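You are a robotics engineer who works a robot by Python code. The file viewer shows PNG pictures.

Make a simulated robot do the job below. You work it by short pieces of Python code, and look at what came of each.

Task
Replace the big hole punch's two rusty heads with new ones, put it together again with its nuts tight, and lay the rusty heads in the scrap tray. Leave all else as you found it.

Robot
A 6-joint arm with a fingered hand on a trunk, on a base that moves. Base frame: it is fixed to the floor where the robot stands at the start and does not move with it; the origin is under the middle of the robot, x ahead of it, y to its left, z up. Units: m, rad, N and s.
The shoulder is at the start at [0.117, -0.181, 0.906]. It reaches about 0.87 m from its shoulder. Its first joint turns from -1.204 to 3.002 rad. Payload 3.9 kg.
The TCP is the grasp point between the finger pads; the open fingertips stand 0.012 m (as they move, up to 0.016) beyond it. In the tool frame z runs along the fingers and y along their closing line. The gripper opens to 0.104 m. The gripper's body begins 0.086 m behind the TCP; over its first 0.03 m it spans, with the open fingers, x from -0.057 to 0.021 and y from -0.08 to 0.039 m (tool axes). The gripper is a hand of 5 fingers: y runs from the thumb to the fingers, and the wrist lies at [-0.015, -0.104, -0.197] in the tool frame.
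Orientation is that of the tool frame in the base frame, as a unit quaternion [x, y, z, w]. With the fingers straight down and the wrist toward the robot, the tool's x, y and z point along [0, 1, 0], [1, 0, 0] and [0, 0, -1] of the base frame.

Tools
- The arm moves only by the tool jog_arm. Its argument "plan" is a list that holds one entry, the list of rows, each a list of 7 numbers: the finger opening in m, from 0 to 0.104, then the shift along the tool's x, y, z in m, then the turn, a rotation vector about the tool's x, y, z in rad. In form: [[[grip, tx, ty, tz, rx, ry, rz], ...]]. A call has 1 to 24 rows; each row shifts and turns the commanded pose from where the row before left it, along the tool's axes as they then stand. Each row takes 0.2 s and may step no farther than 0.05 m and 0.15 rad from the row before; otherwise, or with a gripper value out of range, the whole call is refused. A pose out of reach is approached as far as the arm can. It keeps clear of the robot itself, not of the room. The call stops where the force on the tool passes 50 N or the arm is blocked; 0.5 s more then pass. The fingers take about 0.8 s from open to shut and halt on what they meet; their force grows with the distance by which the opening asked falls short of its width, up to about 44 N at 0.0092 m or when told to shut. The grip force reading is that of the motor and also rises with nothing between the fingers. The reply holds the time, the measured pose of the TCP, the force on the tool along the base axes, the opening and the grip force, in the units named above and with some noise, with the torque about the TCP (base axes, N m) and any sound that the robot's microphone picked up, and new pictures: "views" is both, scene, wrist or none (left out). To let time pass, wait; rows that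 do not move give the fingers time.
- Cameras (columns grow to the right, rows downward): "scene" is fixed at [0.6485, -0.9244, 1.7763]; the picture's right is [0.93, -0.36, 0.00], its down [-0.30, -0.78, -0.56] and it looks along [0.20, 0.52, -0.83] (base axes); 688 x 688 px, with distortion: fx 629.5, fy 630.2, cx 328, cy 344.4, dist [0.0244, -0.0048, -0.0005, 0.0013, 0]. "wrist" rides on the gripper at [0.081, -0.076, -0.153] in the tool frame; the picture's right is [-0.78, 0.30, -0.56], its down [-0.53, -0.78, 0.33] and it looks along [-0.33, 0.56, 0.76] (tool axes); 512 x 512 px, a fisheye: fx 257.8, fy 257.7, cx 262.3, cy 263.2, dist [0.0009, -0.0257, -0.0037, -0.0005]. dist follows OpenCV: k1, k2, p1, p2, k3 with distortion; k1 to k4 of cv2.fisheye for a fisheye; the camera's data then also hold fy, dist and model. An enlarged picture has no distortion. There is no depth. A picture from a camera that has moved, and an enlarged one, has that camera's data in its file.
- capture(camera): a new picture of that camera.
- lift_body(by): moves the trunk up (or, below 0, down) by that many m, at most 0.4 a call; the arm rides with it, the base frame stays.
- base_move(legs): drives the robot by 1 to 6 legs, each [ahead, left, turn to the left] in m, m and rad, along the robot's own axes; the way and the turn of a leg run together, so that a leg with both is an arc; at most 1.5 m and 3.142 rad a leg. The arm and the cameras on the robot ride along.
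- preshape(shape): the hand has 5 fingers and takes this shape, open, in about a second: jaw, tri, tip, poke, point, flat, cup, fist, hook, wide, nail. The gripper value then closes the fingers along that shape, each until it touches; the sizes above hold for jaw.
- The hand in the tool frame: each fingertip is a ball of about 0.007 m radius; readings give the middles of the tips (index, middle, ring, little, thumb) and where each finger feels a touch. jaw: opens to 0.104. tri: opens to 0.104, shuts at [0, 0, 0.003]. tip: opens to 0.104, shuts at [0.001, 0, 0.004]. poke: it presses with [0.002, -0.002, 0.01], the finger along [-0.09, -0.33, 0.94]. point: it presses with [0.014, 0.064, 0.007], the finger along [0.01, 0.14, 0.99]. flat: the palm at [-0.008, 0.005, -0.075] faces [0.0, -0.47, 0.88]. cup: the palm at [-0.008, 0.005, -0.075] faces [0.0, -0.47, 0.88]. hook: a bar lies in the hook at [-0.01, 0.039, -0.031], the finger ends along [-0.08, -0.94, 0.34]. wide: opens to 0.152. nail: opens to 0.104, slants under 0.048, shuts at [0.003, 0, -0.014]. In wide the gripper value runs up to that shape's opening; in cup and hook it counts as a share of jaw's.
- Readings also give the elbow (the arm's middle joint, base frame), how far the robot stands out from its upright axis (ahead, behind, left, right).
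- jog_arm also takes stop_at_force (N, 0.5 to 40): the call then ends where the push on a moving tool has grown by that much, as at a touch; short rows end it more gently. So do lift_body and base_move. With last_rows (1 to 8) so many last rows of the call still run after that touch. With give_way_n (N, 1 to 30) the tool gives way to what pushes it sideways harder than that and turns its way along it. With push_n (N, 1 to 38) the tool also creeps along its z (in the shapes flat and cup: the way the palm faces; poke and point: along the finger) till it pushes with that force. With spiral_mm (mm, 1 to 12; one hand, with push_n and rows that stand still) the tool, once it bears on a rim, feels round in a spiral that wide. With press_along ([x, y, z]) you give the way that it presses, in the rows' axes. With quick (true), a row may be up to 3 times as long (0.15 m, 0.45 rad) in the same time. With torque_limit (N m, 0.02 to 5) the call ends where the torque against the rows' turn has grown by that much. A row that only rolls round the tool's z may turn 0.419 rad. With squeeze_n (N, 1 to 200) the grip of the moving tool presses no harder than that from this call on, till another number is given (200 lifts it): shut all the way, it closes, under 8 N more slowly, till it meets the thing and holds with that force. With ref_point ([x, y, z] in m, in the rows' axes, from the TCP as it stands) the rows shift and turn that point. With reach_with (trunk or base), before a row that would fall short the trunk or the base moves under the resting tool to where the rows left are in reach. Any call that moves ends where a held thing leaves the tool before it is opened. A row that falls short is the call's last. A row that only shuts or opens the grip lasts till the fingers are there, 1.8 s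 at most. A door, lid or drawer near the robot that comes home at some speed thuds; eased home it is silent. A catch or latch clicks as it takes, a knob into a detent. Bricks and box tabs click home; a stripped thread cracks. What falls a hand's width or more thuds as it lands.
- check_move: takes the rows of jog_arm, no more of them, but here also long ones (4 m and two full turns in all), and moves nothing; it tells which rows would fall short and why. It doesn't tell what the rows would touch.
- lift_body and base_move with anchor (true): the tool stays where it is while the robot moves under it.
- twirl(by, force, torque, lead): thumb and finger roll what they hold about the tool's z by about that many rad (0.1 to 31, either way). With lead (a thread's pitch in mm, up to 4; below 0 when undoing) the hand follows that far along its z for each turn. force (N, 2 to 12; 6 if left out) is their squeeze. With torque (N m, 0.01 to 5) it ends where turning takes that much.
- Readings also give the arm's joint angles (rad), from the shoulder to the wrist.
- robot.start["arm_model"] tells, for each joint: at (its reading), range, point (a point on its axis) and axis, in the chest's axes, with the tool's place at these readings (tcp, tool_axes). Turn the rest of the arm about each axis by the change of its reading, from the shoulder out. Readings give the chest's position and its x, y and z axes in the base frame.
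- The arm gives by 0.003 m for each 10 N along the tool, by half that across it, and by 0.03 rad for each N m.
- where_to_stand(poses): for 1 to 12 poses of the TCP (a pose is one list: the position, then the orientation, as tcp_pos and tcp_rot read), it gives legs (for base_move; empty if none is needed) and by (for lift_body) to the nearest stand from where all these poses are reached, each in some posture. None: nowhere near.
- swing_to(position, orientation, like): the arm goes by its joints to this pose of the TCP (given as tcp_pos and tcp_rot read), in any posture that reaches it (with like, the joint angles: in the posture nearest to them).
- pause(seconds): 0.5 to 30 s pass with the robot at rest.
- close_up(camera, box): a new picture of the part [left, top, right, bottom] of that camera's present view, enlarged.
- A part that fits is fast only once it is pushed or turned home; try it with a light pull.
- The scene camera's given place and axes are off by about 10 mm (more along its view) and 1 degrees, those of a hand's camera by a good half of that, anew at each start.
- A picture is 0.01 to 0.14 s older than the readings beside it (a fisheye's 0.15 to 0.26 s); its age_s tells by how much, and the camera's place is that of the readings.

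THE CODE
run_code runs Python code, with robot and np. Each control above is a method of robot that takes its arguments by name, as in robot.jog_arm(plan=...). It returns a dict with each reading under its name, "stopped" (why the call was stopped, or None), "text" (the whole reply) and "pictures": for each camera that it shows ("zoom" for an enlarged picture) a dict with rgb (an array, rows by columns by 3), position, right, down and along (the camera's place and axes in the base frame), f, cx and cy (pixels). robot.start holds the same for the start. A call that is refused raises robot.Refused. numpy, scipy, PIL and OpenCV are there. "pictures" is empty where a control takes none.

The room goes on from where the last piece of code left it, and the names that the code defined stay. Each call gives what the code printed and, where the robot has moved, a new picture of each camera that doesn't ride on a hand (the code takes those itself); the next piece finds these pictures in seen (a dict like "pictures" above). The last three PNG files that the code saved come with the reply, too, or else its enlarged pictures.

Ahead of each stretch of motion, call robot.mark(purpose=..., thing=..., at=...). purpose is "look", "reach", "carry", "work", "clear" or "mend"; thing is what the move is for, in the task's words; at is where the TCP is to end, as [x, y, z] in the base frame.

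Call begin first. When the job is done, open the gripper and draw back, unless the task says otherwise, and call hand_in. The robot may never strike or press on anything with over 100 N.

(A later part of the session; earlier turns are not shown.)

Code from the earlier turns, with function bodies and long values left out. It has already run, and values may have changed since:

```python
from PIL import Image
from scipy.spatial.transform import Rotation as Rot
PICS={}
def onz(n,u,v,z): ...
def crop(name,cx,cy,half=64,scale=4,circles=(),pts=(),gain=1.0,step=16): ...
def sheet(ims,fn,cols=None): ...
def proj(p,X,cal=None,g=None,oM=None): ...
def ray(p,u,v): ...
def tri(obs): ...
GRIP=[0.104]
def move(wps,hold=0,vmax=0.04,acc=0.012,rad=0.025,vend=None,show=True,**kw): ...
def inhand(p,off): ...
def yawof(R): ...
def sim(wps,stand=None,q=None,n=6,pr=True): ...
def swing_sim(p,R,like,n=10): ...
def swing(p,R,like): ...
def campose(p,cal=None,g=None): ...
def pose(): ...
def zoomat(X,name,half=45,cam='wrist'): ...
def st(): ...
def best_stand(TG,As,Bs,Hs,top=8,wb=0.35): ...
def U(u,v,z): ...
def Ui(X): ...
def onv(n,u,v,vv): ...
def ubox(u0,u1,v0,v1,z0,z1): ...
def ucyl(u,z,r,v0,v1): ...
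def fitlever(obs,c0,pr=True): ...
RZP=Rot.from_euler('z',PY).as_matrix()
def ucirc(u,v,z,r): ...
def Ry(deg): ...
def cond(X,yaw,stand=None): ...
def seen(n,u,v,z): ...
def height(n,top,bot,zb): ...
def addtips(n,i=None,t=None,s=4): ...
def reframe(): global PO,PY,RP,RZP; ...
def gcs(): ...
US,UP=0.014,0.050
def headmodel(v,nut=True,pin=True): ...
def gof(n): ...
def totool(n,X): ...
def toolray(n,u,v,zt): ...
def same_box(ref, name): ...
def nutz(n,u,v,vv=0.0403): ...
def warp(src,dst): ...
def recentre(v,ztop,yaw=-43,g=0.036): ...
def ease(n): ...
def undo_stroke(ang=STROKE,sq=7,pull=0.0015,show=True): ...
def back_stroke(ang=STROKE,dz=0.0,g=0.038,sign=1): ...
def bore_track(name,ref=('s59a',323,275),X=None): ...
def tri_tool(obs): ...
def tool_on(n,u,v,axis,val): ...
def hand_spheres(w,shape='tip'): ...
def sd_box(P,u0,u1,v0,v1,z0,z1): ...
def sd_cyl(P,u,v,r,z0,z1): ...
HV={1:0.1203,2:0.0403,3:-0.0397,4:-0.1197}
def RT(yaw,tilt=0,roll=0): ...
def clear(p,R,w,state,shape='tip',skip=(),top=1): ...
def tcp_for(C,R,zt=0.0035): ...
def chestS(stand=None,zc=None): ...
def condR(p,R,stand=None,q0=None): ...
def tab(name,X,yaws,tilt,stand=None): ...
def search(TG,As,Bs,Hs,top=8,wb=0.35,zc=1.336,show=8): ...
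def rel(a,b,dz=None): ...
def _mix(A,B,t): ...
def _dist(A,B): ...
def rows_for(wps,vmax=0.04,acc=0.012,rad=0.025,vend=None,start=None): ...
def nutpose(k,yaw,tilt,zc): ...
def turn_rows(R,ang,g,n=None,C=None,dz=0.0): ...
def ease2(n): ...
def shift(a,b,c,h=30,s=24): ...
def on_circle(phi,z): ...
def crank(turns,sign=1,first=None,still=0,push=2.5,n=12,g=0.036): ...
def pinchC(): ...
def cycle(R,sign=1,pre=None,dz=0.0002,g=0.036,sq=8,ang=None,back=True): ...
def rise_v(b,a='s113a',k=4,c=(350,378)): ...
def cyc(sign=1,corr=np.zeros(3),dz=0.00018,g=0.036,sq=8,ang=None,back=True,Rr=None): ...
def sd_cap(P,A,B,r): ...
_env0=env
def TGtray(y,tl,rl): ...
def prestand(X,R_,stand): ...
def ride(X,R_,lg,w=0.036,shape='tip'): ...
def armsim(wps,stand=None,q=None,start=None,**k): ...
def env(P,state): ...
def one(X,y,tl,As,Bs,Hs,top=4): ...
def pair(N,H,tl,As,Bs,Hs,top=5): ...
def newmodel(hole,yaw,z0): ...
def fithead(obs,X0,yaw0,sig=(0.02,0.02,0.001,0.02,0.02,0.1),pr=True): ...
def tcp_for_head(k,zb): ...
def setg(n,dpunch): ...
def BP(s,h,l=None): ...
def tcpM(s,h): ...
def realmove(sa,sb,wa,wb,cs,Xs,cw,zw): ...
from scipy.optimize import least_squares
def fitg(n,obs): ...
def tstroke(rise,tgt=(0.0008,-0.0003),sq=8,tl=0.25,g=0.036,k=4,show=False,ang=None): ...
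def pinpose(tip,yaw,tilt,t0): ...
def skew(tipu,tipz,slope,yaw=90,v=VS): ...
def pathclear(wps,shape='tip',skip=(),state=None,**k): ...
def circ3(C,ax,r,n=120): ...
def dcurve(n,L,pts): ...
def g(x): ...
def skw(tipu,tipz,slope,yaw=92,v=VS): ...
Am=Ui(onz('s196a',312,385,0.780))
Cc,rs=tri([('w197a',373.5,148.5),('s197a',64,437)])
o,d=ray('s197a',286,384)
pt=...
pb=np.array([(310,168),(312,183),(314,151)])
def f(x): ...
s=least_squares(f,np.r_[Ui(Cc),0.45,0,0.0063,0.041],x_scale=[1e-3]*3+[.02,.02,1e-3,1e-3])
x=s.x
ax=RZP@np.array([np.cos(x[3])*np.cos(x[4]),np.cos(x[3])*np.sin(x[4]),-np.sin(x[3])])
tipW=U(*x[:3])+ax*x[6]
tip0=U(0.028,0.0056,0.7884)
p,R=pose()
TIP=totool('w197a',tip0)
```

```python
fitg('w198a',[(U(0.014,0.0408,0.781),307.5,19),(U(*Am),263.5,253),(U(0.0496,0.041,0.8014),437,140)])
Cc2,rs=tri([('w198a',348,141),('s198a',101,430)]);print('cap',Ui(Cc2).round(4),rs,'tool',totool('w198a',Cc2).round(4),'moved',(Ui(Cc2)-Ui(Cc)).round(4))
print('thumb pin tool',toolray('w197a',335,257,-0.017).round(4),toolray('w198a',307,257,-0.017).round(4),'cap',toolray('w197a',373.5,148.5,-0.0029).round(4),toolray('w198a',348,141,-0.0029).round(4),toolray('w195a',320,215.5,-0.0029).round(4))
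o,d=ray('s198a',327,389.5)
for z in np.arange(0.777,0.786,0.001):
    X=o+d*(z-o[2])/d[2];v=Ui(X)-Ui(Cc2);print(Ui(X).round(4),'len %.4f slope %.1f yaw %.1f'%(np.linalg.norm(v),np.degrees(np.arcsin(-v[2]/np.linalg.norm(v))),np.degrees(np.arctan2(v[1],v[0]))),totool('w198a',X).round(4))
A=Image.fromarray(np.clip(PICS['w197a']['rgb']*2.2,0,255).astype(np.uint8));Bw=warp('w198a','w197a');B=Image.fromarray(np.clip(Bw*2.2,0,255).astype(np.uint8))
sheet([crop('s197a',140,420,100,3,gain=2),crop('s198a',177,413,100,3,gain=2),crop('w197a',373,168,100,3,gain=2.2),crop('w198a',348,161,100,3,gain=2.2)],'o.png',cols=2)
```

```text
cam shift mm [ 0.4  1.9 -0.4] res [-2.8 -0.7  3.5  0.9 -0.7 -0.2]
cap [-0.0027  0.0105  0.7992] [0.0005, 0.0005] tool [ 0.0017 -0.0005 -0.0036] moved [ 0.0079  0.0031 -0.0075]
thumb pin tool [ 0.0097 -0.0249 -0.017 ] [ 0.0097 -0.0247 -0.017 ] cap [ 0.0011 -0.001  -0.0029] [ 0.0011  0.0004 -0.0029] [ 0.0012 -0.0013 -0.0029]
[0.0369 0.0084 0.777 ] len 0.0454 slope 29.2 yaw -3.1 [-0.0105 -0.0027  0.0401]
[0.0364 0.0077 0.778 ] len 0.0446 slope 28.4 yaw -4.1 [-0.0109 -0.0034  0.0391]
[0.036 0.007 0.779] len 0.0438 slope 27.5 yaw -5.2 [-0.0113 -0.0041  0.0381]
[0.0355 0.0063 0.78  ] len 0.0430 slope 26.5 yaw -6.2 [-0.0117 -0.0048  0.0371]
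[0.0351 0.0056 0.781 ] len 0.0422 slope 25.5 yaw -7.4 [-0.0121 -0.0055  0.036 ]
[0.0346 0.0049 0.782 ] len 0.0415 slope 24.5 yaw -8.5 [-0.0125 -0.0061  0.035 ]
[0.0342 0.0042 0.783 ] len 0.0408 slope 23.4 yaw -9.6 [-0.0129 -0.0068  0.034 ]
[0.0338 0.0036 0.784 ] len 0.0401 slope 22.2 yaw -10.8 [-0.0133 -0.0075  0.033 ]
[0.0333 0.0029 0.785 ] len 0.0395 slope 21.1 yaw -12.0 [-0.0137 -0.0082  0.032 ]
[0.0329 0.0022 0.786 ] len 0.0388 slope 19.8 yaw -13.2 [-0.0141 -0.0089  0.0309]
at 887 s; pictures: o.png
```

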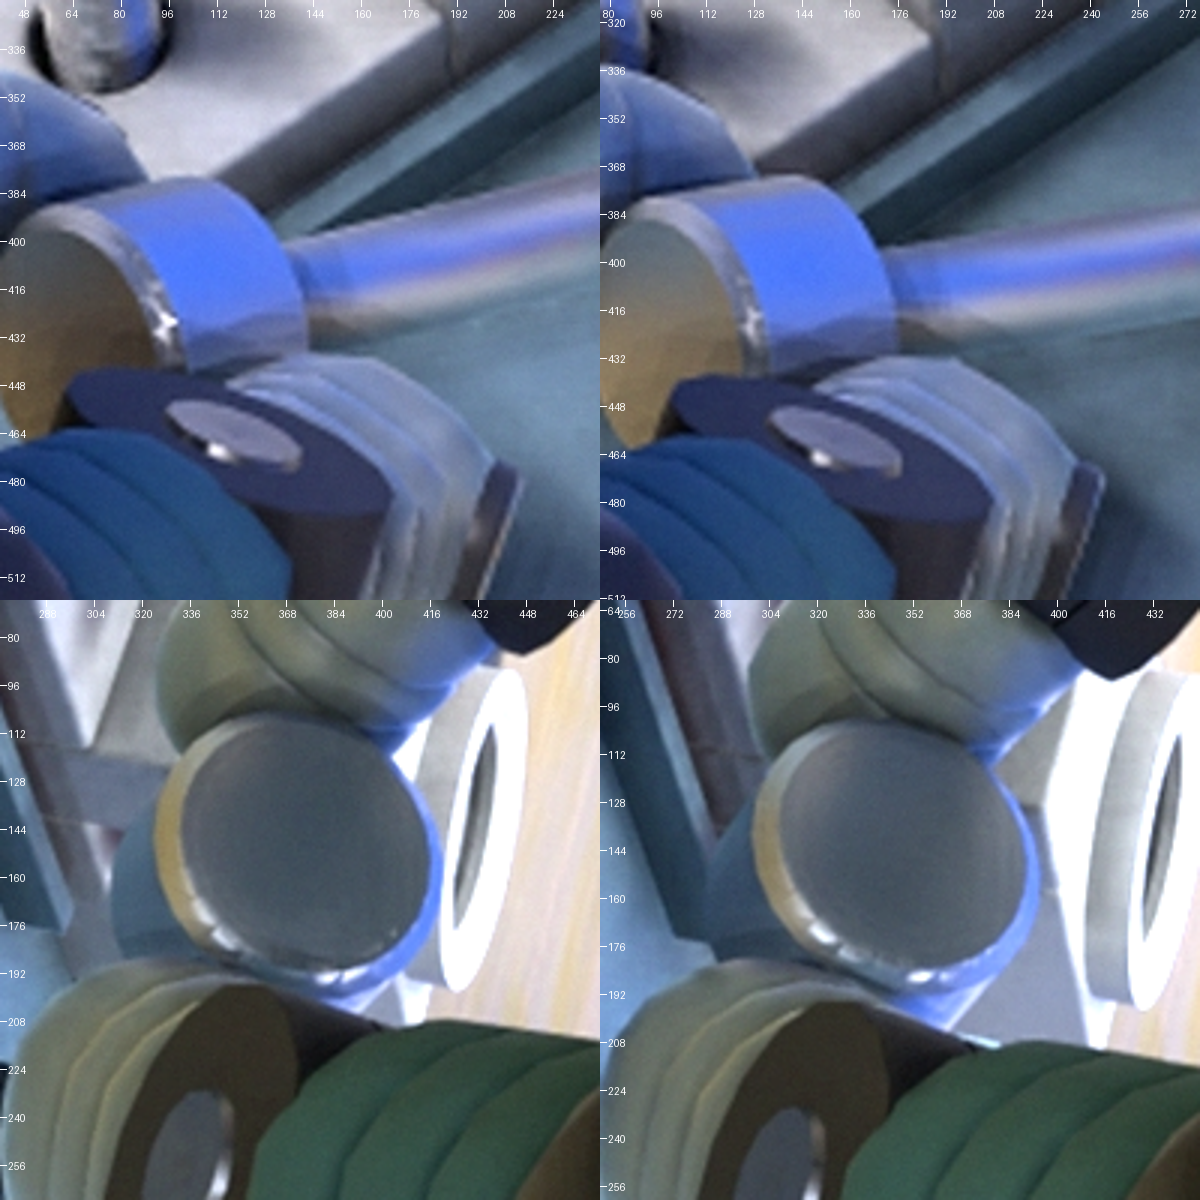

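```python
p,R=pose()
r=move([(p+RZP@np.array([0.0012,0.0016,0.0005]),R),(p+RZP@np.array([0.0088,0.0017,0.0002]),R)],hold=1,vmax=0.003,acc=0.002,rad=0.001,stop_at_force=3);st()
zoomat(U(0.035,0.008,0.78),'w199a',half=45);zoomat(U(0.04,0.008,0.785),'s199a',half=26,cam='scene')
sheet([crop('w199a',300,220,128,3,gain=2.2),crop('s199a',330,360,128,3,gain=2.0)],'o.png')
```

```text
t 888.3 stopped None | tcp [ 0.7716 -0.1267  0.7977] tab [ 0.6821 -0.3822  0.7977] yaw 92.2 z [ 0.655  0.267 -0.707] | F [-0.1, 0.6, -0.8] T [-0.02, -0.02, 0.0] | grip 0.0075 3.7 | q [-0.326, 0.244, 0.0, 1.89, 0.873, -0.759, -1.84]
   > touch: [[-0.0006, 0.0063, 0.0042], -, -, -, [-0.0009, -0.0083, 0.0027]]
   > joints allow a turn about the tool's z of: [1.047, -0.873]
pose [ 0.6821 -0.3816  0.7983] yaw 92.16 z [ 0.708   0.0288 -0.7056] d [-1.9  1.  -0.5] tips [[0.0009, 0.0112, 0.0051], [0.0014, -0.0138, 0.0033]]
at 888 s; pictures: scene, w199a.png, s199a.png, o.png
```

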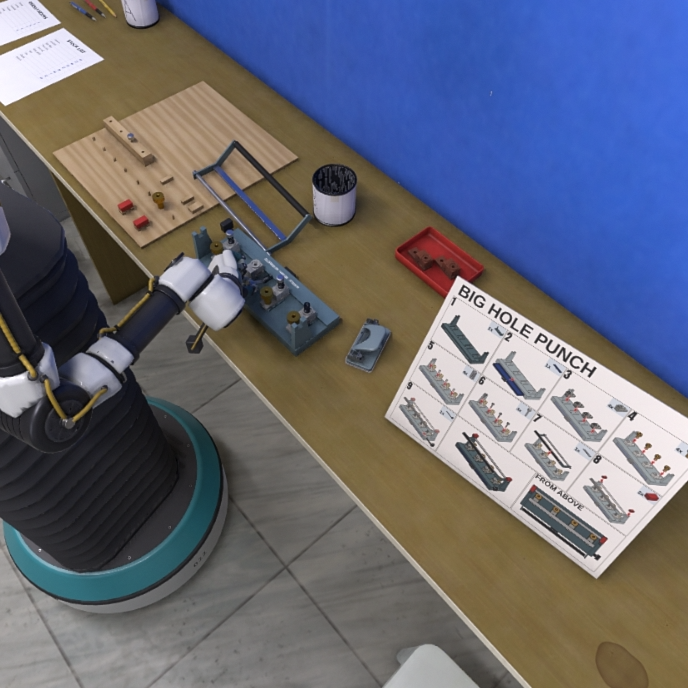

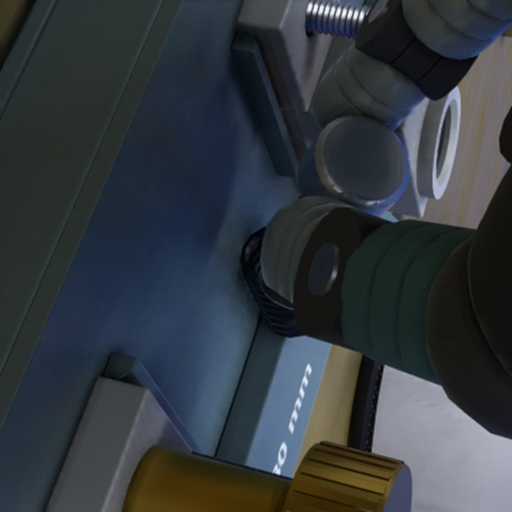

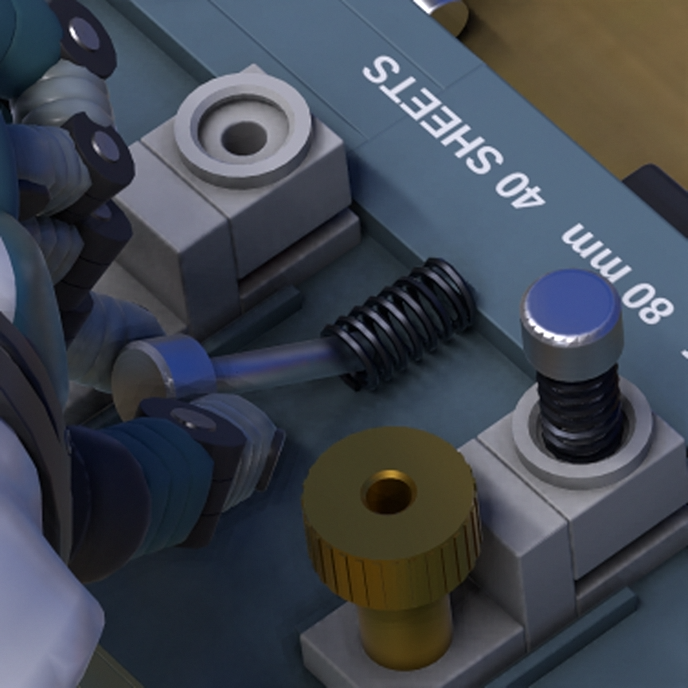

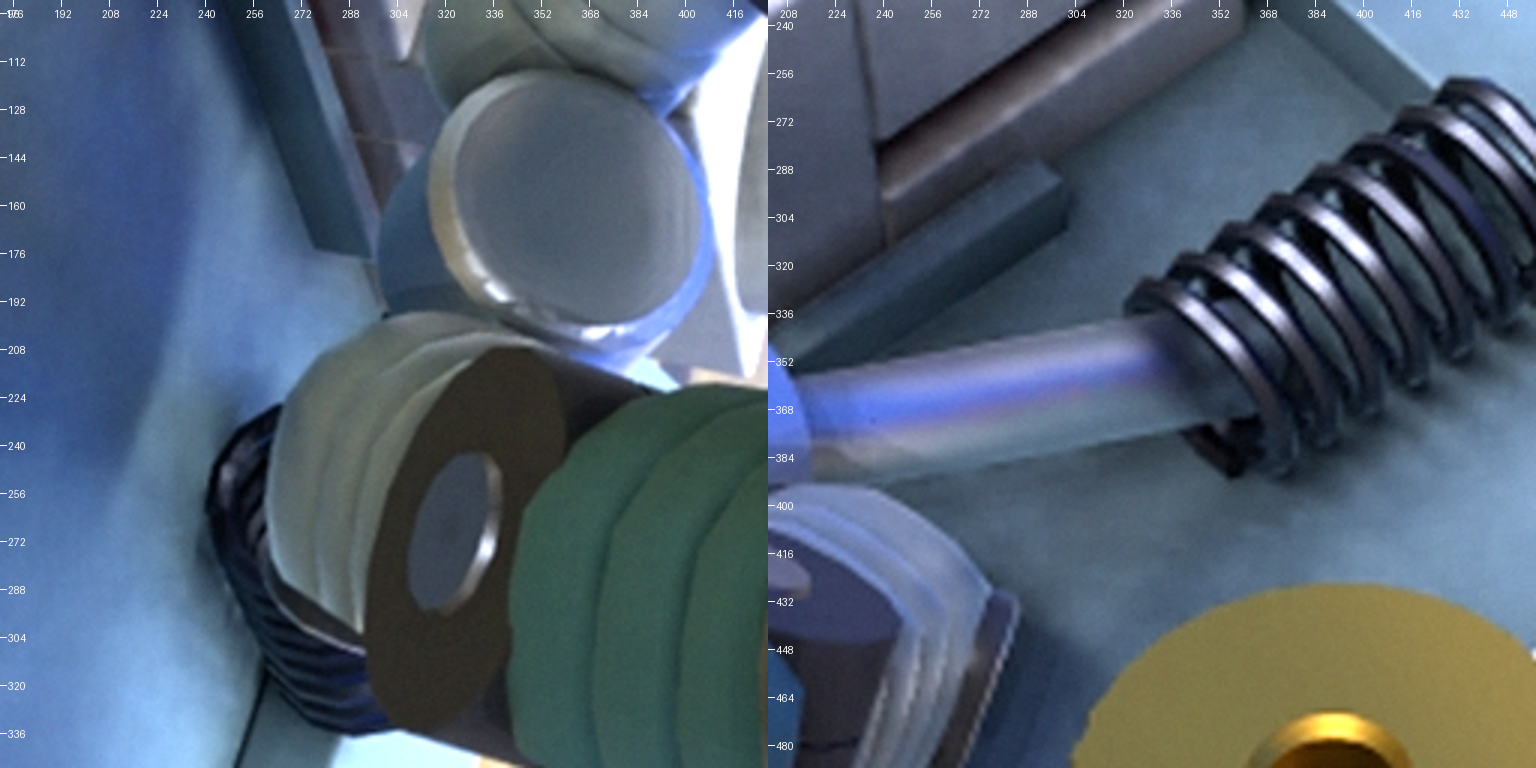

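```python
fitg('w199a',[(U(0.014,0.0408,0.781),311,19),(U(0.0496,0.041,0.8014),446,143),(U(0.0435,0.0255,0.777),294,176)])
Cc3,rs=tri([('w199a',364,157),('s199a',138,388)]);print('cap',Ui(Cc3).round(4),rs,'tool',totool('w199a',Cc3).round(4))
o,d=ray('s199a',366,353)
for z in np.arange(0.779,0.784,0.001):
    X=o+d*(z-o[2])/d[2];v=Ui(X)-Ui(Cc3);print(Ui(X).round(4),'len %.4f slope %.1f yaw %.1f'%(np.linalg.norm(v),np.degrees(np.arcsin(-v[2]/np.linalg.norm(v))),np.degrees(np.arctan2(v[1],v[0]))),totool('w199a',X).round(4))
TIP=np.array([-0.012,-0.0045,0.037]);off=gof('w199a');print('hand offset',(RZP.T@off).round(4))
STATE={2:'h',4:'hns'}
p,R=pose();print('tip now',Ui(p+off+R@TIP).round(4),clear(p+off,R,0.011,STATE,'tip',top=3))
for yaw,v in ((92,0.007),(96,0.007),(96,0.0055),(99,0.006)):
    print(yaw,v,[(a_[2],)+clear(*skw(*a_,yaw=yaw,v=v),0.011,STATE,'tip')[:2] for a_ in ((0.047,0.7825,28),(0.049,0.7845,34),(0.051,0.787,43),(0.051,0.787,60),(0.051,0.786,75),(0.051,0.785,90),(0.038,0.78,90))])
sheet([crop('s199a',170,380,100,4,gain=2)],'o.png')
```

```text
cam shift mm [-4.8 -0.6  0.5] res [ 1.1 -0.4  0.3  0.2 -1.5  0.1]
cap [0.0065 0.0131 0.7988] [0.0003, 0.0003] tool [-0.0011  0.0014  0.0011]
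[0.0449 0.0085 0.779 ] len 0.0434 slope 27.1 yaw -6.9 [-0.0141 -0.0034  0.0422]
[0.0444 0.0078 0.78  ] len 0.0426 slope 26.1 yaw -8.0 [-0.0145 -0.0041  0.0412]
[0.044  0.0071 0.781 ] len 0.0419 slope 25.1 yaw -9.1 [-0.0149 -0.0048  0.0402]
[0.0435 0.0064 0.782 ] len 0.0412 slope 24.0 yaw -10.3 [-0.0153 -0.0055  0.0391]
[0.0431 0.0057 0.783 ] len 0.0405 slope 22.9 yaw -11.4 [-0.0157 -0.0061  0.0381]
[0.0426 0.0051 0.784 ] len 0.0398 slope 21.8 yaw -12.6 [-0.0161 -0.0068  0.0371]
hand offset [-0.0048 -0.0006  0.0005]
tip now [0.0397 0.0074 0.7812] [(5.1, 'stud2', 'index'), (8.3, 'head2', 'index'), (11.7, 'rail2', 'index')]
92 0.007 [(28, 3.5, 'stud2'), (34, 3.1, 'head2'), (43, 6.5, 'head2'), (60, 12.6, 'head2'), (75, 12.5, 'head2'), (90, 12.1, 'head2'), (90, 9.2, 'head2')]
96 0.007 [(28, 4.3, 'nut3'), (34, 4.0, 'nut3'), (43, 7.4, 'head2'), (60, 13.0, 'head2'), (75, 12.9, 'head2'), (90, 12.1, 'head2'), (90, 9.6, 'head2')]
96 0.0055 [(28, 3.0, 'nut3'), (34, 2.7, 'nut3'), (43, 7.9, 'nut3'), (60, 13.4, 'head2'), (75, 12.9, 'pin3'), (90, 12.5, 'head2'), (90, 10.3, 'head2')]
99 0.006 [(28, 0.8, 'nut3'), (34, 1.1, 'nut3'), (43, 7.1, 'nut3'), (60, 13.6, 'head2'), (75, 13.0, 'pin3'), (90, 12.4, 'head2'), (90, 10.5, 'head2')]
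at 888 s; pictures: o.png
```

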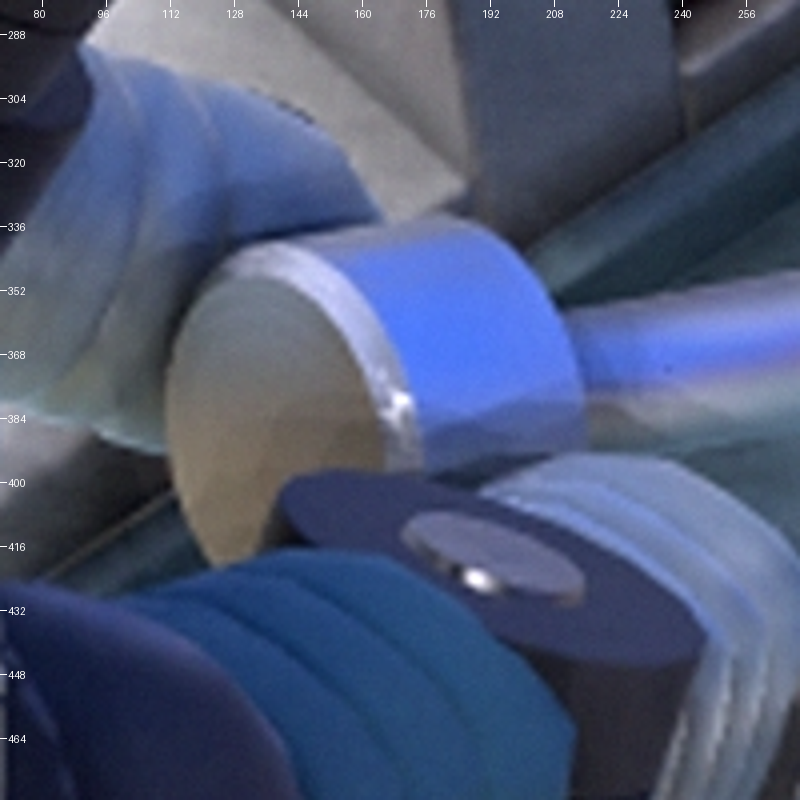

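```python
TIP=np.array([-0.012,-0.0048,0.037]);p,R=pose()
OFFS=(p+R@TIP)-U(0.0443,0.0077,0.7803);print((RZP.T@OFFS).round(4))
def sk2(u,z,sl,yaw=94,v=0.007):
    a,b=skw(u,z,sl,yaw,v);return a+OFFS,b
w=[sk2(0.047,0.7822,27.5,93,0.0074),sk2(0.0492,0.7843,33),sk2(0.051,0.7865,42)]
r=move(w,hold=1,vmax=0.009,acc=0.003,rad=0.004,stop_at_force=3.5);st()
zoomat(U(0.045,0.008,0.785),'w200a',half=45);zoomat(U(0.04,0.008,0.785),'s200a',half=26,cam='scene')
sheet([crop('w200a',280,240,128,3,gain=2.2),crop('s200a',350,330,128,3,gain=2.0)],'o.png')
```

```text
[0.0002 0.     0.0004]
t 891.3 stopped None | tcp [ 0.7836 -0.1229  0.8135] tab [ 0.6947 -0.3828  0.8135] yaw 93.9 z [ 0.428  0.191 -0.883] | F [-0.4, -1.0, -0.2] T [-0.02, 0.02, 0.0] | grip 0.0068 3.8 | q [-0.152, 0.297, 0.0, 1.868, 0.852, -1.129, -1.557]
   > touch: [[-0.0009, 0.0061, 0.0044], -, -, -, [-0.0021, -0.0092, 0.0035]]
   > joints allow a turn about the tool's z of: [1.047, -1.571]
pose [ 0.6952 -0.3821  0.8135] yaw 93.85 z [ 0.4692  0.033  -0.8825] d [-0.9  0.4 -1.7] tips [[0.0009, 0.0112, 0.0051], [-0.0009, -0.0152, 0.0026]]
at 891 s; pictures: scene, w200a.png, s200a.png, o.png
```

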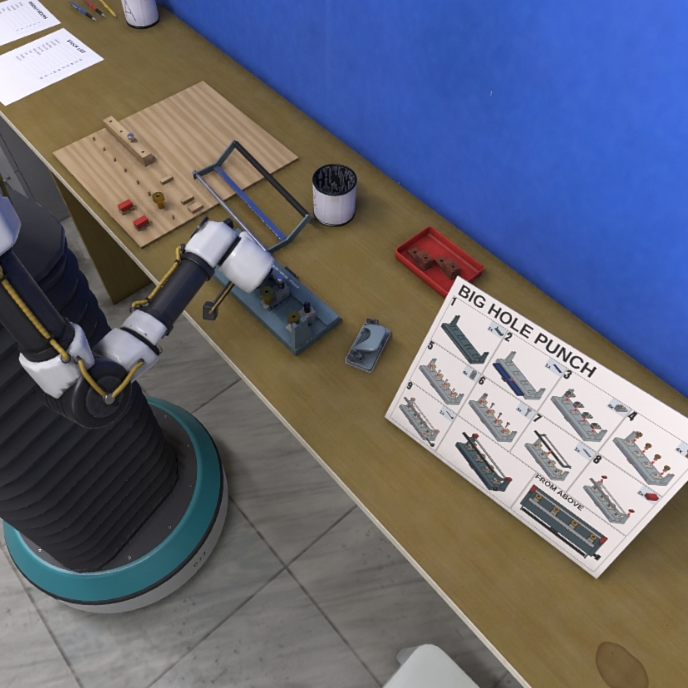

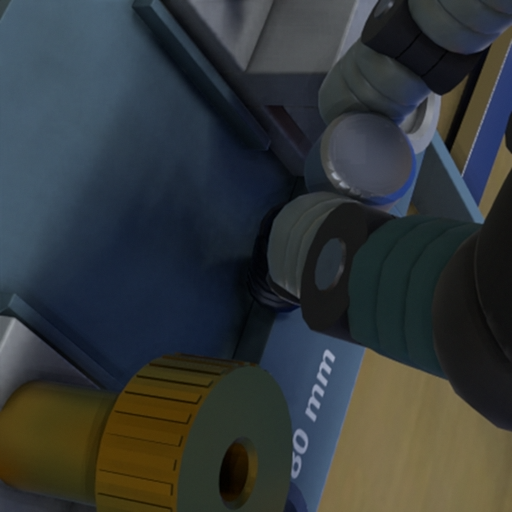

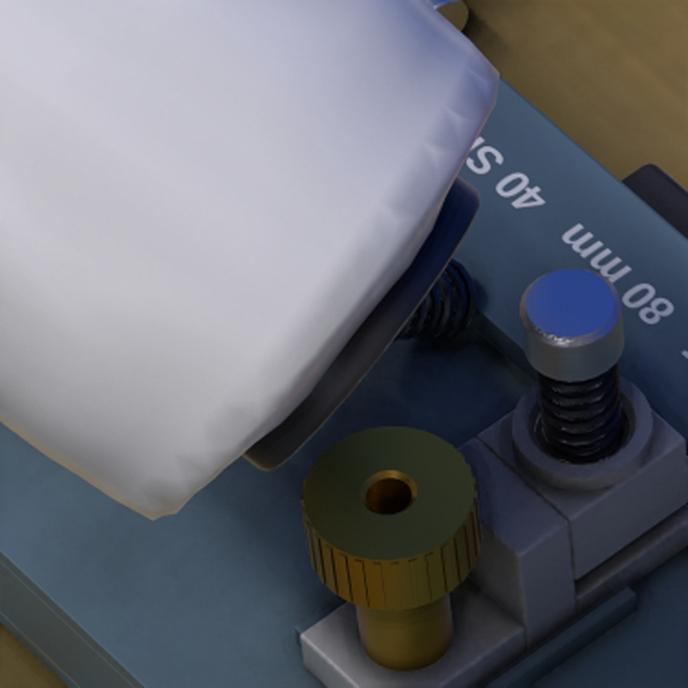

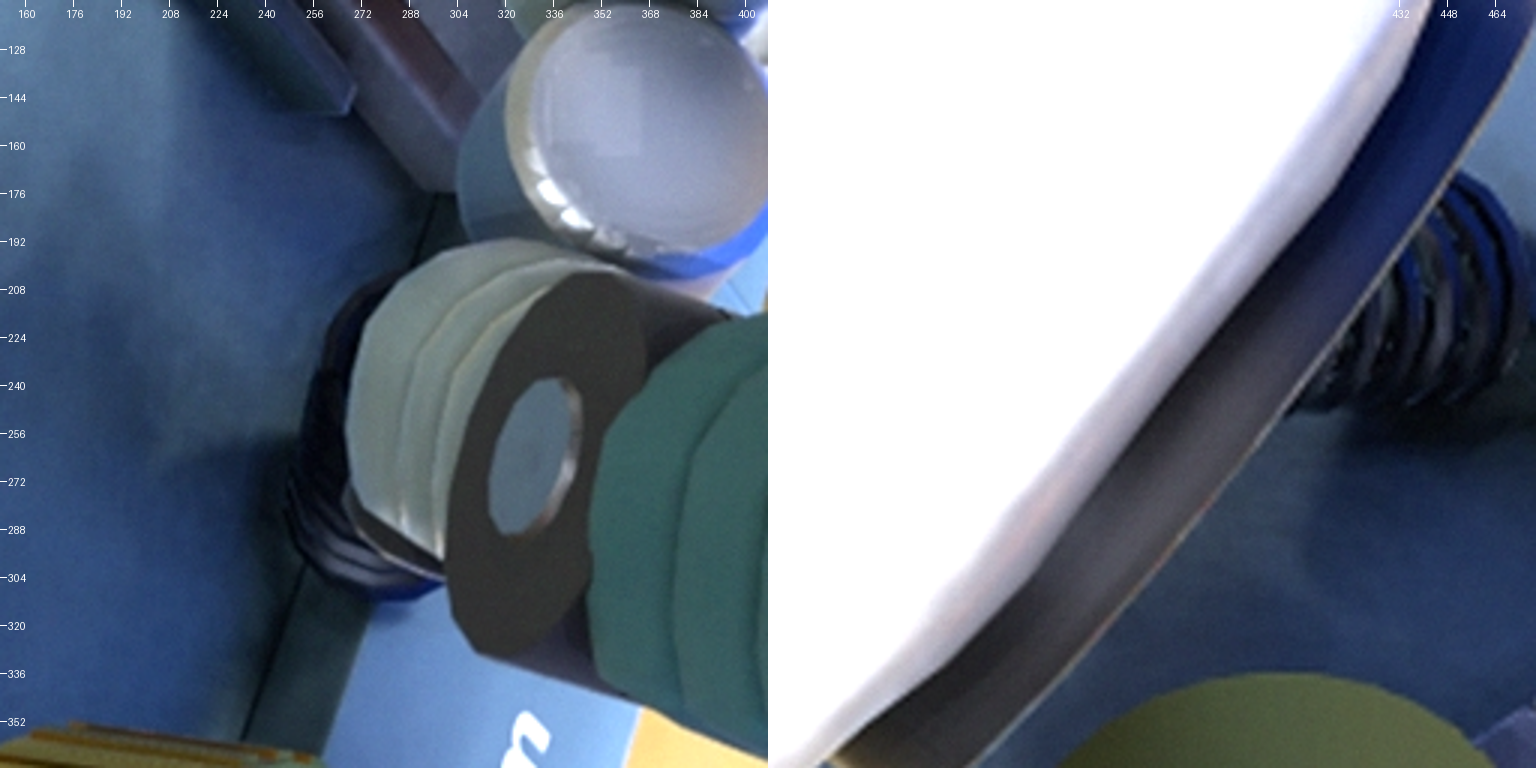

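```python
STf={2:'hn',4:'hnsp'};res=[]
for u in (0.03,0.036,0.042,0.048):
    for v in (-0.004,0.0,0.004,0.008):
        for yaw in range(-40,61,10):
            R_=Ry(yaw);c=clear(U(u,v,0.7925)-R_[:,1]*0.001,R_,0.02,STf,'tri',skip=('base',));res.append((c[0],u,v,yaw,c[1],c[2]))
res.sort(reverse=True);print(res[:12])
print([(y,)+clear(U(UP,HV[2],0.8145)-Ry(y)[:,1]*0.001,Ry(y),0.019,STf,'tri',skip=('head2',))[:2] for y in range(-90,121,15)])
w=[sk2(0.051,0.7868,60),sk2(0.0505,0.786,75),sk2(0.0495,0.783,90),sk2(0.036,0.7795,90,94,0.004)]
GRIP[0]=0.011;print(pathclear([(a,b,0.011) for a,b in w],'tip',vmax=0.015,acc=0.004,rad=0.004));GRIP[0]=0.0;armsim(w,vmax=0.015,acc=0.004,rad=0.004)
```

```text
[(1.2, 0.048, 0.008, 10, 'pin3', 'little'), (1.2, 0.048, 0.004, 20, 'platform', 'middle'), (1.2, 0.048, 0.0, 30, 'platform', 'middle'), (0.9, 0.042, 0.0, 30, 'pin3', 'ring'), (0.8, 0.03, 0.008, -10, 'pin3', 'ring'), (0.6, 0.042, 0.004, 20, 'pin3', 'little'), (0.6, 0.03, 0.008, -20, 'pin3', 'ring'), (0.4, 0.036, 0.0, 30, 'pin3', 'little'), (-0.0, 0.048, 0.008, 20, 'head2', 'index'), (0.0, 0.048, 0.004, 10, 'pin3', 'little'), (-0.0, 0.048, 0.0, 20, 'pin3', 'ring'), (-0.1, 0.042, 0.0, 20, 'pin3', 'ring')]
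[(-90, 10.6, 'nut2'), (-75, 15.4, 'nut2'), (-60, 10.9, 'nut2'), (-45, 5.5, 'nut2'), (-30, 0.3, 'nut2'), (-15, -3.9, 'nut2'), (0, -5.8, 'nut2'), (15, -4.7, 'nut2'), (30, -1.0, 'nut2'), (45, 4.0, 'nut2'), (60, 9.4, 'nut2'), (75, 14.5, 'nut2'), (90, 11.9, 'nut2'), (105, 7.0, 'nut2'), (120, 2.4, 'nut2')]
(21, (5.9, 'head2', 'index'))
rows 21 sheet 0.255 sv 0.060 body 0.24 dq 0.09 lowest joint 0.957 [ 0.47  0.24  0.    1.11  0.91 -1.81 -1.28]
at 891 s; pictures: none, as the robot has not moved
```

```python
S,lab=hand_spheres(0.018,'tri');res=[]
opts=[(y,tl,ro) for y in range(-120,131,10) for tl in (0,10,18) for ro in (-10,0,10)]
for (y,tl,ro) in opts:
    R_=RT(y,tl,ro);Q=(S[:,:3]-np.array([0,0.001,0.0035]))@R_.T@RZP
    cs=np.array([(u,v,0.7905) for u in (-0.01,-0.004,0.004,0.014,0.022,0.03,0.038,0.046,0.053) for v in (-0.008,-0.004,0,0.004,0.008,0.012)])
    P=(cs[:,None,:]+Q[None]).reshape(-1,3);D=_env0(P,STf);D['platform']=sd_box(P,0.0615,0.09,-0.16,0.16,0.75,0.779);D.pop('base')
    ks=list(D);M=np.array([D[k] for k in ks]).reshape(len(ks),len(cs),-1)-S[:,3]
    for i,c in enumerate(cs):
        m=M[:,i,:];a,b=np.unravel_index(m.argmin(),m.shape);res.append((round(m.min()*1000,1),c[0],c[1],y,tl,ro,ks[a],lab[b]))
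res.sort(reverse=True)
for tl,ro in ((0,0),(10,0),(18,0),(0,10),(0,-10),(10,10),(10,-10)):
    print(tl,ro)
    for r_ in [r_ for r_ in res if r_[4]==tl and r_[5]==ro][:5]: print('   ',[float(x) if not isinstance(x,str) else x for x in r_])
```

```text
0 0
    [6.2, 0.014, 0.008, -10.0, 0.0, 0.0, 'nut3', 'ring']
    [6.1, 0.004, -0.004, 20.0, 0.0, 0.0, 'nut3', 'ring']
    [5.7, 0.022, 0.008, -20.0, 0.0, 0.0, 'nut2', 'thumb']
    [5.7, 0.004, 0.004, 10.0, 0.0, 0.0, 'head2', 'index']
    [5.4, 0.014, 0.008, 0.0, 0.0, 0.0, 'head2', 'index']
10 0
    [10.0, 0.014, 0.004, -10.0, 10.0, 0.0, 'pin3', 'ring']
    [9.6, -0.004, 0.012, -30.0, 10.0, 0.0, 'nut3', 'ring']
    [9.5, 0.004, -0.004, 10.0, 10.0, 0.0, 'nut3', 'ring']
    [9.3, 0.004, -0.008, 20.0, 10.0, 0.0, 'nut2', 'index']
    [8.8, -0.01, 0.008, -20.0, 10.0, 0.0, 'nut3', 'ring']
18 0
    [11.2, 0.004, 0.008, -20.0, 18.0, 0.0, 'head2', 'index']
    [11.1, -0.004, 0.008, -20.0, 18.0, 0.0, 'nut2', 'index']
    [10.9, -0.004, 0.012, -30.0, 18.0, 0.0, 'rail2', 'index']
    [10.6, -0.01, 0.012, -30.0, 18.0, 0.0, 'nut2', 'index']
    [10.5, 0.004, 0.004, -20.0, 18.0, 0.0, 'nut3', 'middle']
0 10
    [7.0, -0.01, -0.008, -120.0, 0.0, 10.0, 'head3', 'index']
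    [5.2, 0.004, 0.008, 0.0, 0.0, 10.0, 'nut3', 'ring']
    [4.7, 0.004, 0.004, 10.0, 0.0, 10.0, 'head2', 'index']
    [4.6, -0.01, -0.004, -110.0, 0.0, 10.0, 'nut2', 'thumb']
    [4.5, -0.01, -0.004, -120.0, 0.0, 10.0, 'nut2', 'thumb']
0 -10
    [8.8, -0.01, 0.012, -30.0, 0.0, -10.0, 'nut3', 'middle']
    [8.6, -0.004, 0.012, -30.0, 0.0, -10.0, 'nut3', 'middle']
    [8.5, 0.022, 0.008, -10.0, 0.0, -10.0, 'head2', 'index']
    [8.4, -0.01, 0.012, -60.0, 0.0, -10.0, 'nut3', 'middle']
    [8.2, 0.004, 0.012, -30.0, 0.0, -10.0, 'nut3', 'ring']
10 10
    [8.3, 0.014, 0.008, -10.0, 10.0, 10.0, 'pin3', 'ring']
    [7.7, 0.004, -0.004, 10.0, 10.0, 10.0, 'pin3', 'ring']
    [7.5, 0.004, 0.004, 0.0, 10.0, 10.0, 'head2', 'index']
    [7.4, -0.01, 0.012, 130.0, 10.0, 10.0, 'nut2', 'ring']
    [7.1, 0.004, 0.008, -10.0, 10.0, 10.0, 'nut3', 'ring']
10 -10
    [11.5, 0.014, 0.0, 0.0, 10.0, -10.0, 'head2', 'index']
    [11.3, 0.014, 0.004, -10.0, 10.0, -10.0, 'head2', 'index']
    [11.1, 0.004, 0.008, -20.0, 10.0, -10.0, 'head2', 'index']
    [11.0, 0.022, 0.004, -10.0, 10.0, -10.0, 'pin3', 'ring']
    [11.0, 0.004, 0.004, -10.0, 10.0, -10.0, 'nut3', 'ring']
at 891 s; pictures: none, as the robot has not moved
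```

```python
w=[sk2(0.051,0.7868,60),sk2(0.0505,0.7862,75),sk2(0.048,0.7835,90)]
r=move(w,hold=1,vmax=0.025,acc=0.006,rad=0.004,stop_at_force=4);st()
zoomat(U(0.045,0.008,0.785),'w201a',half=45);zoomat(U(0.04,0.008,0.79),'s201a',half=26,cam='scene')
sheet([crop('w201a',280,240,128,3,gain=2.2),crop('s201a',370,330,128,3,gain=2.0)],'o.png')
```

```text
t 895.2 stopped None | tcp [ 0.8089 -0.1143  0.8226] tab [ 0.7214 -0.3833  0.8226] yaw 93.8 z [-0.316 -0.143 -0.938] | F [-0.3, 0.2, 0.3] T [-0.01, 0.01, -0.04] | grip 0.0082 3.5 | q [0.504, 0.241, 0.0, 1.08, 0.901, -1.822, -1.276]
   > touch: [[-0.0007, 0.0056, 0.0043], -, -, -, [-0.0006, -0.0091, 0.0037]]
   > joints allow a turn about the tool's z of: [2.269, -0.349]
pose [ 0.7221 -0.3824  0.8227] yaw 93.89 z [-0.344  -0.0278 -0.9385] d [-2.4  1.  -1.1] tips [[0.0009, 0.0112, 0.0051], [0.0013, -0.015, 0.0028]]
at 895 s; pictures: scene, w201a.png, s201a.png, o.png
```

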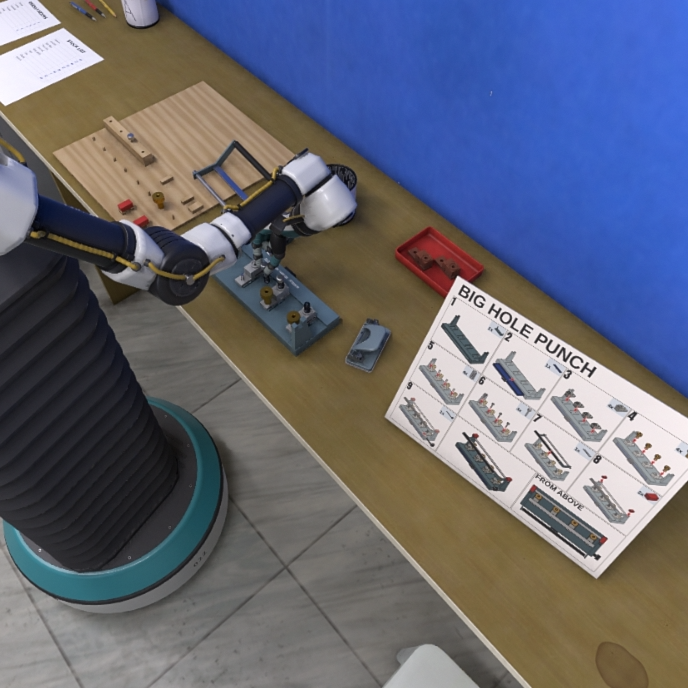

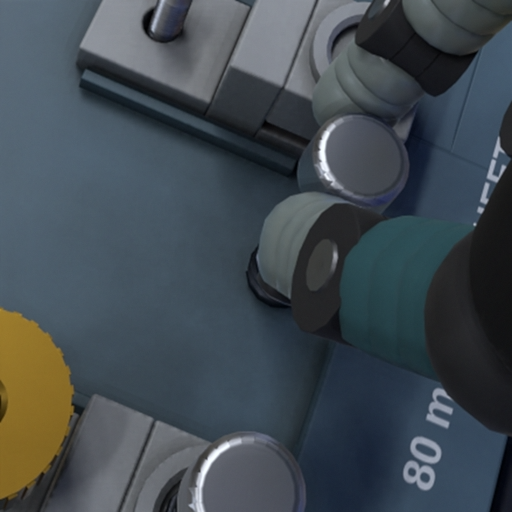

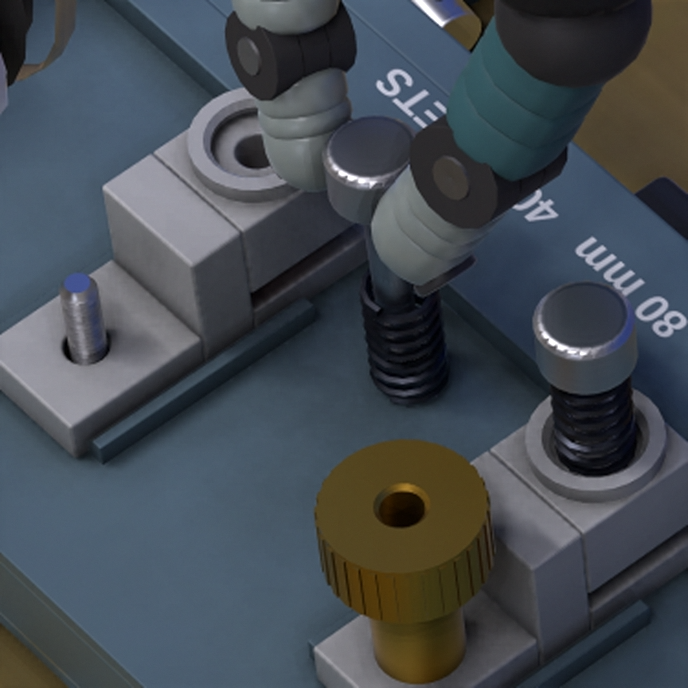

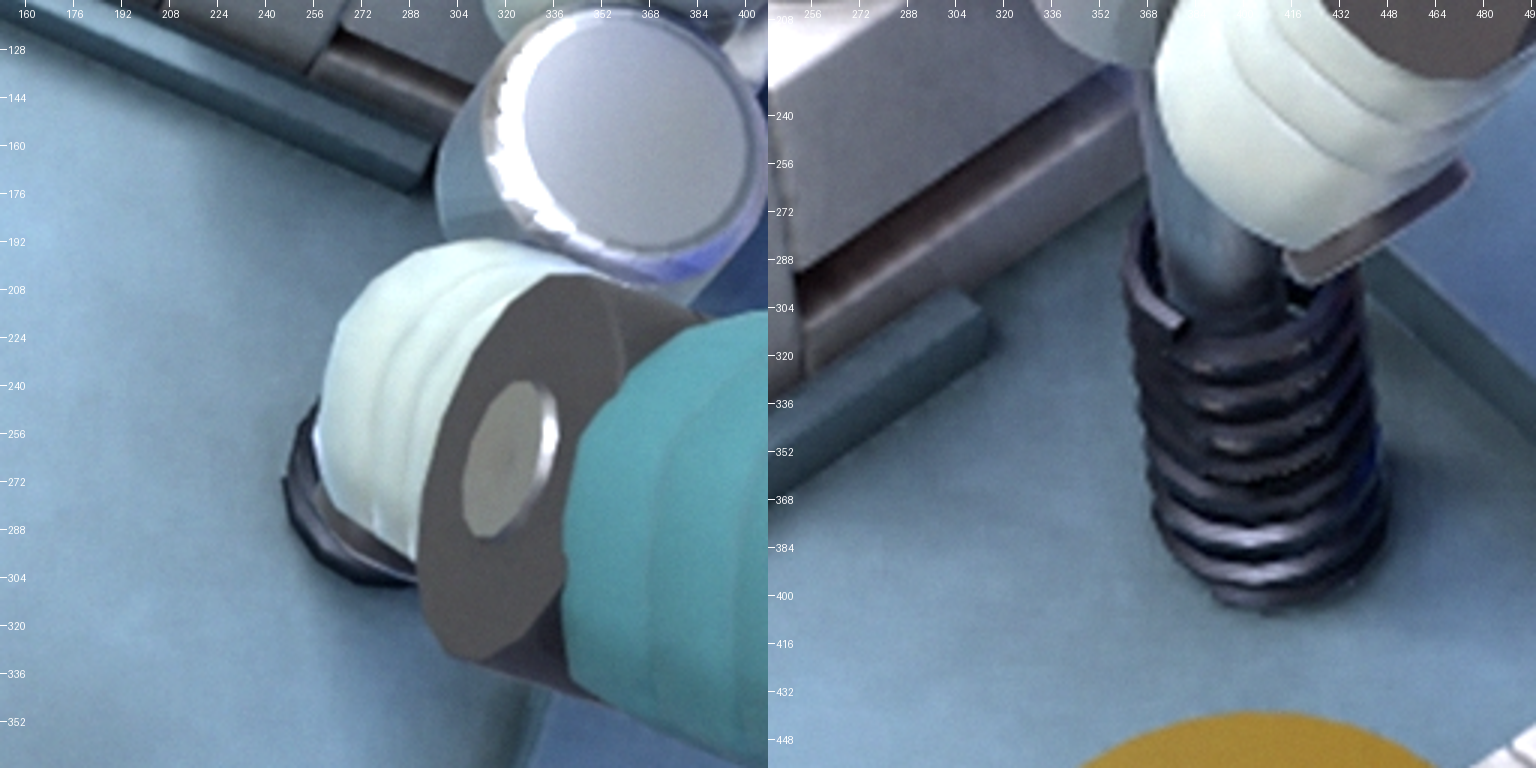

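```python
ft=Ui(onz('s201a',409,372,0.774));tp=Ui(onz('s201a',400,289,0.795));print('foot',ft.round(4),'top',tp.round(4))
fitg('w201a',[(U(0.014,0.0408,0.781),167,23),(U(0.014,-0.0393,0.8158),-22,401),(U(0.0498,-0.0395,0.8285),247,488)][::2])
Cc4,rs=tri([('w201a',362,154),('s201a',370,151)]);print('cap',Ui(Cc4).round(4),rs,totool('w201a',Cc4).round(4))
p,R=pose();print('tip by model',Ui(p+R@TIP-OFFS).round(4), 'shaft at 0.795',Ui(onz('s201a',393,288,0.795)).round(4))
```

```text
foot [0.0498 0.008  0.774 ] top [0.0495 0.007  0.795 ]
cam shift mm [0.1 0.4 1.9] res [ 1.5 -0.4 -1.   0.2]
cap [0.0508 0.0124 0.8213] [0.0002, 0.0002] [-0.0021  0.0018  0.0027]
tip by model [0.0482 0.0051 0.7835] shaft at 0.795 [0.0489 0.0078 0.795 ]
at 895 s; pictures: none, as the robot has not moved
```

```python
eu=RZP@np.array([1.,0,0]);p,R=pose();tipR=p+R@TIP
Rn=Rot.from_rotvec(eu*np.radians(7)).as_matrix()@R
t1=tipR+RZP@np.array([0.0143-0.0482,0.0047-0.006,-0.002])
w=[(t1-Rn@TIP,Rn)]
GRIP[0]=0.011;print(pathclear([(a,b,0.011) for a,b in w],'tip',vmax=0.008,acc=0.003));GRIP[0]=0.0;armsim(w,vmax=0.008,acc=0.003)
r=move(w,hold=1,vmax=0.007,acc=0.0025,stop_at_force=3.5);st()
zoomat(U(0.02,0.006,0.785),'w202a',half=45);zoomat(U(0.02,0.006,0.79),'s202a',half=26,cam='scene')
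sheet([crop('w202a',280,240,128,3,gain=2.2),crop('s202a',320,330,128,3,gain=2.0)],'o.png')
```

```text
(7, (7.0, 'nut3', 'thumb'))
rows 7 sheet 0.234 sv 0.062 body 0.44 dq 0.04 lowest joint 0.951 [ 0.38  0.31  0.    1.21  1.1  -1.81 -1.27]
t 897.2 stopped None | tcp [ 0.7803 -0.1329  0.8217] tab [ 0.6882 -0.391   0.8217] yaw 94.0 z [-0.356 -0.039 -0.934] | F [0.3, -0.5, -0.6] T [0.0, 0.01, 0.01] | grip 0.0108 4.4 | q [0.368, 0.316, 0.0, 1.227, 1.105, -1.815, -1.269]
   > touch: [[0.0, 0.0067, 0.0044], -, -, -, [-0.0004, -0.0089, 0.0018]]
   > joints allow a turn about the tool's z of: [1.92, -0.349]
pose [ 0.6887 -0.3898  0.8212] yaw 93.92 z [-0.3479  0.0854 -0.9336] d [-1.8  0.8 -2.9] tips [[0.0015, 0.0114, 0.0049], [-0.0006, -0.0154, 0.0027]]
at 897 s; pictures: scene, w202a.png, s202a.png, o.png
```

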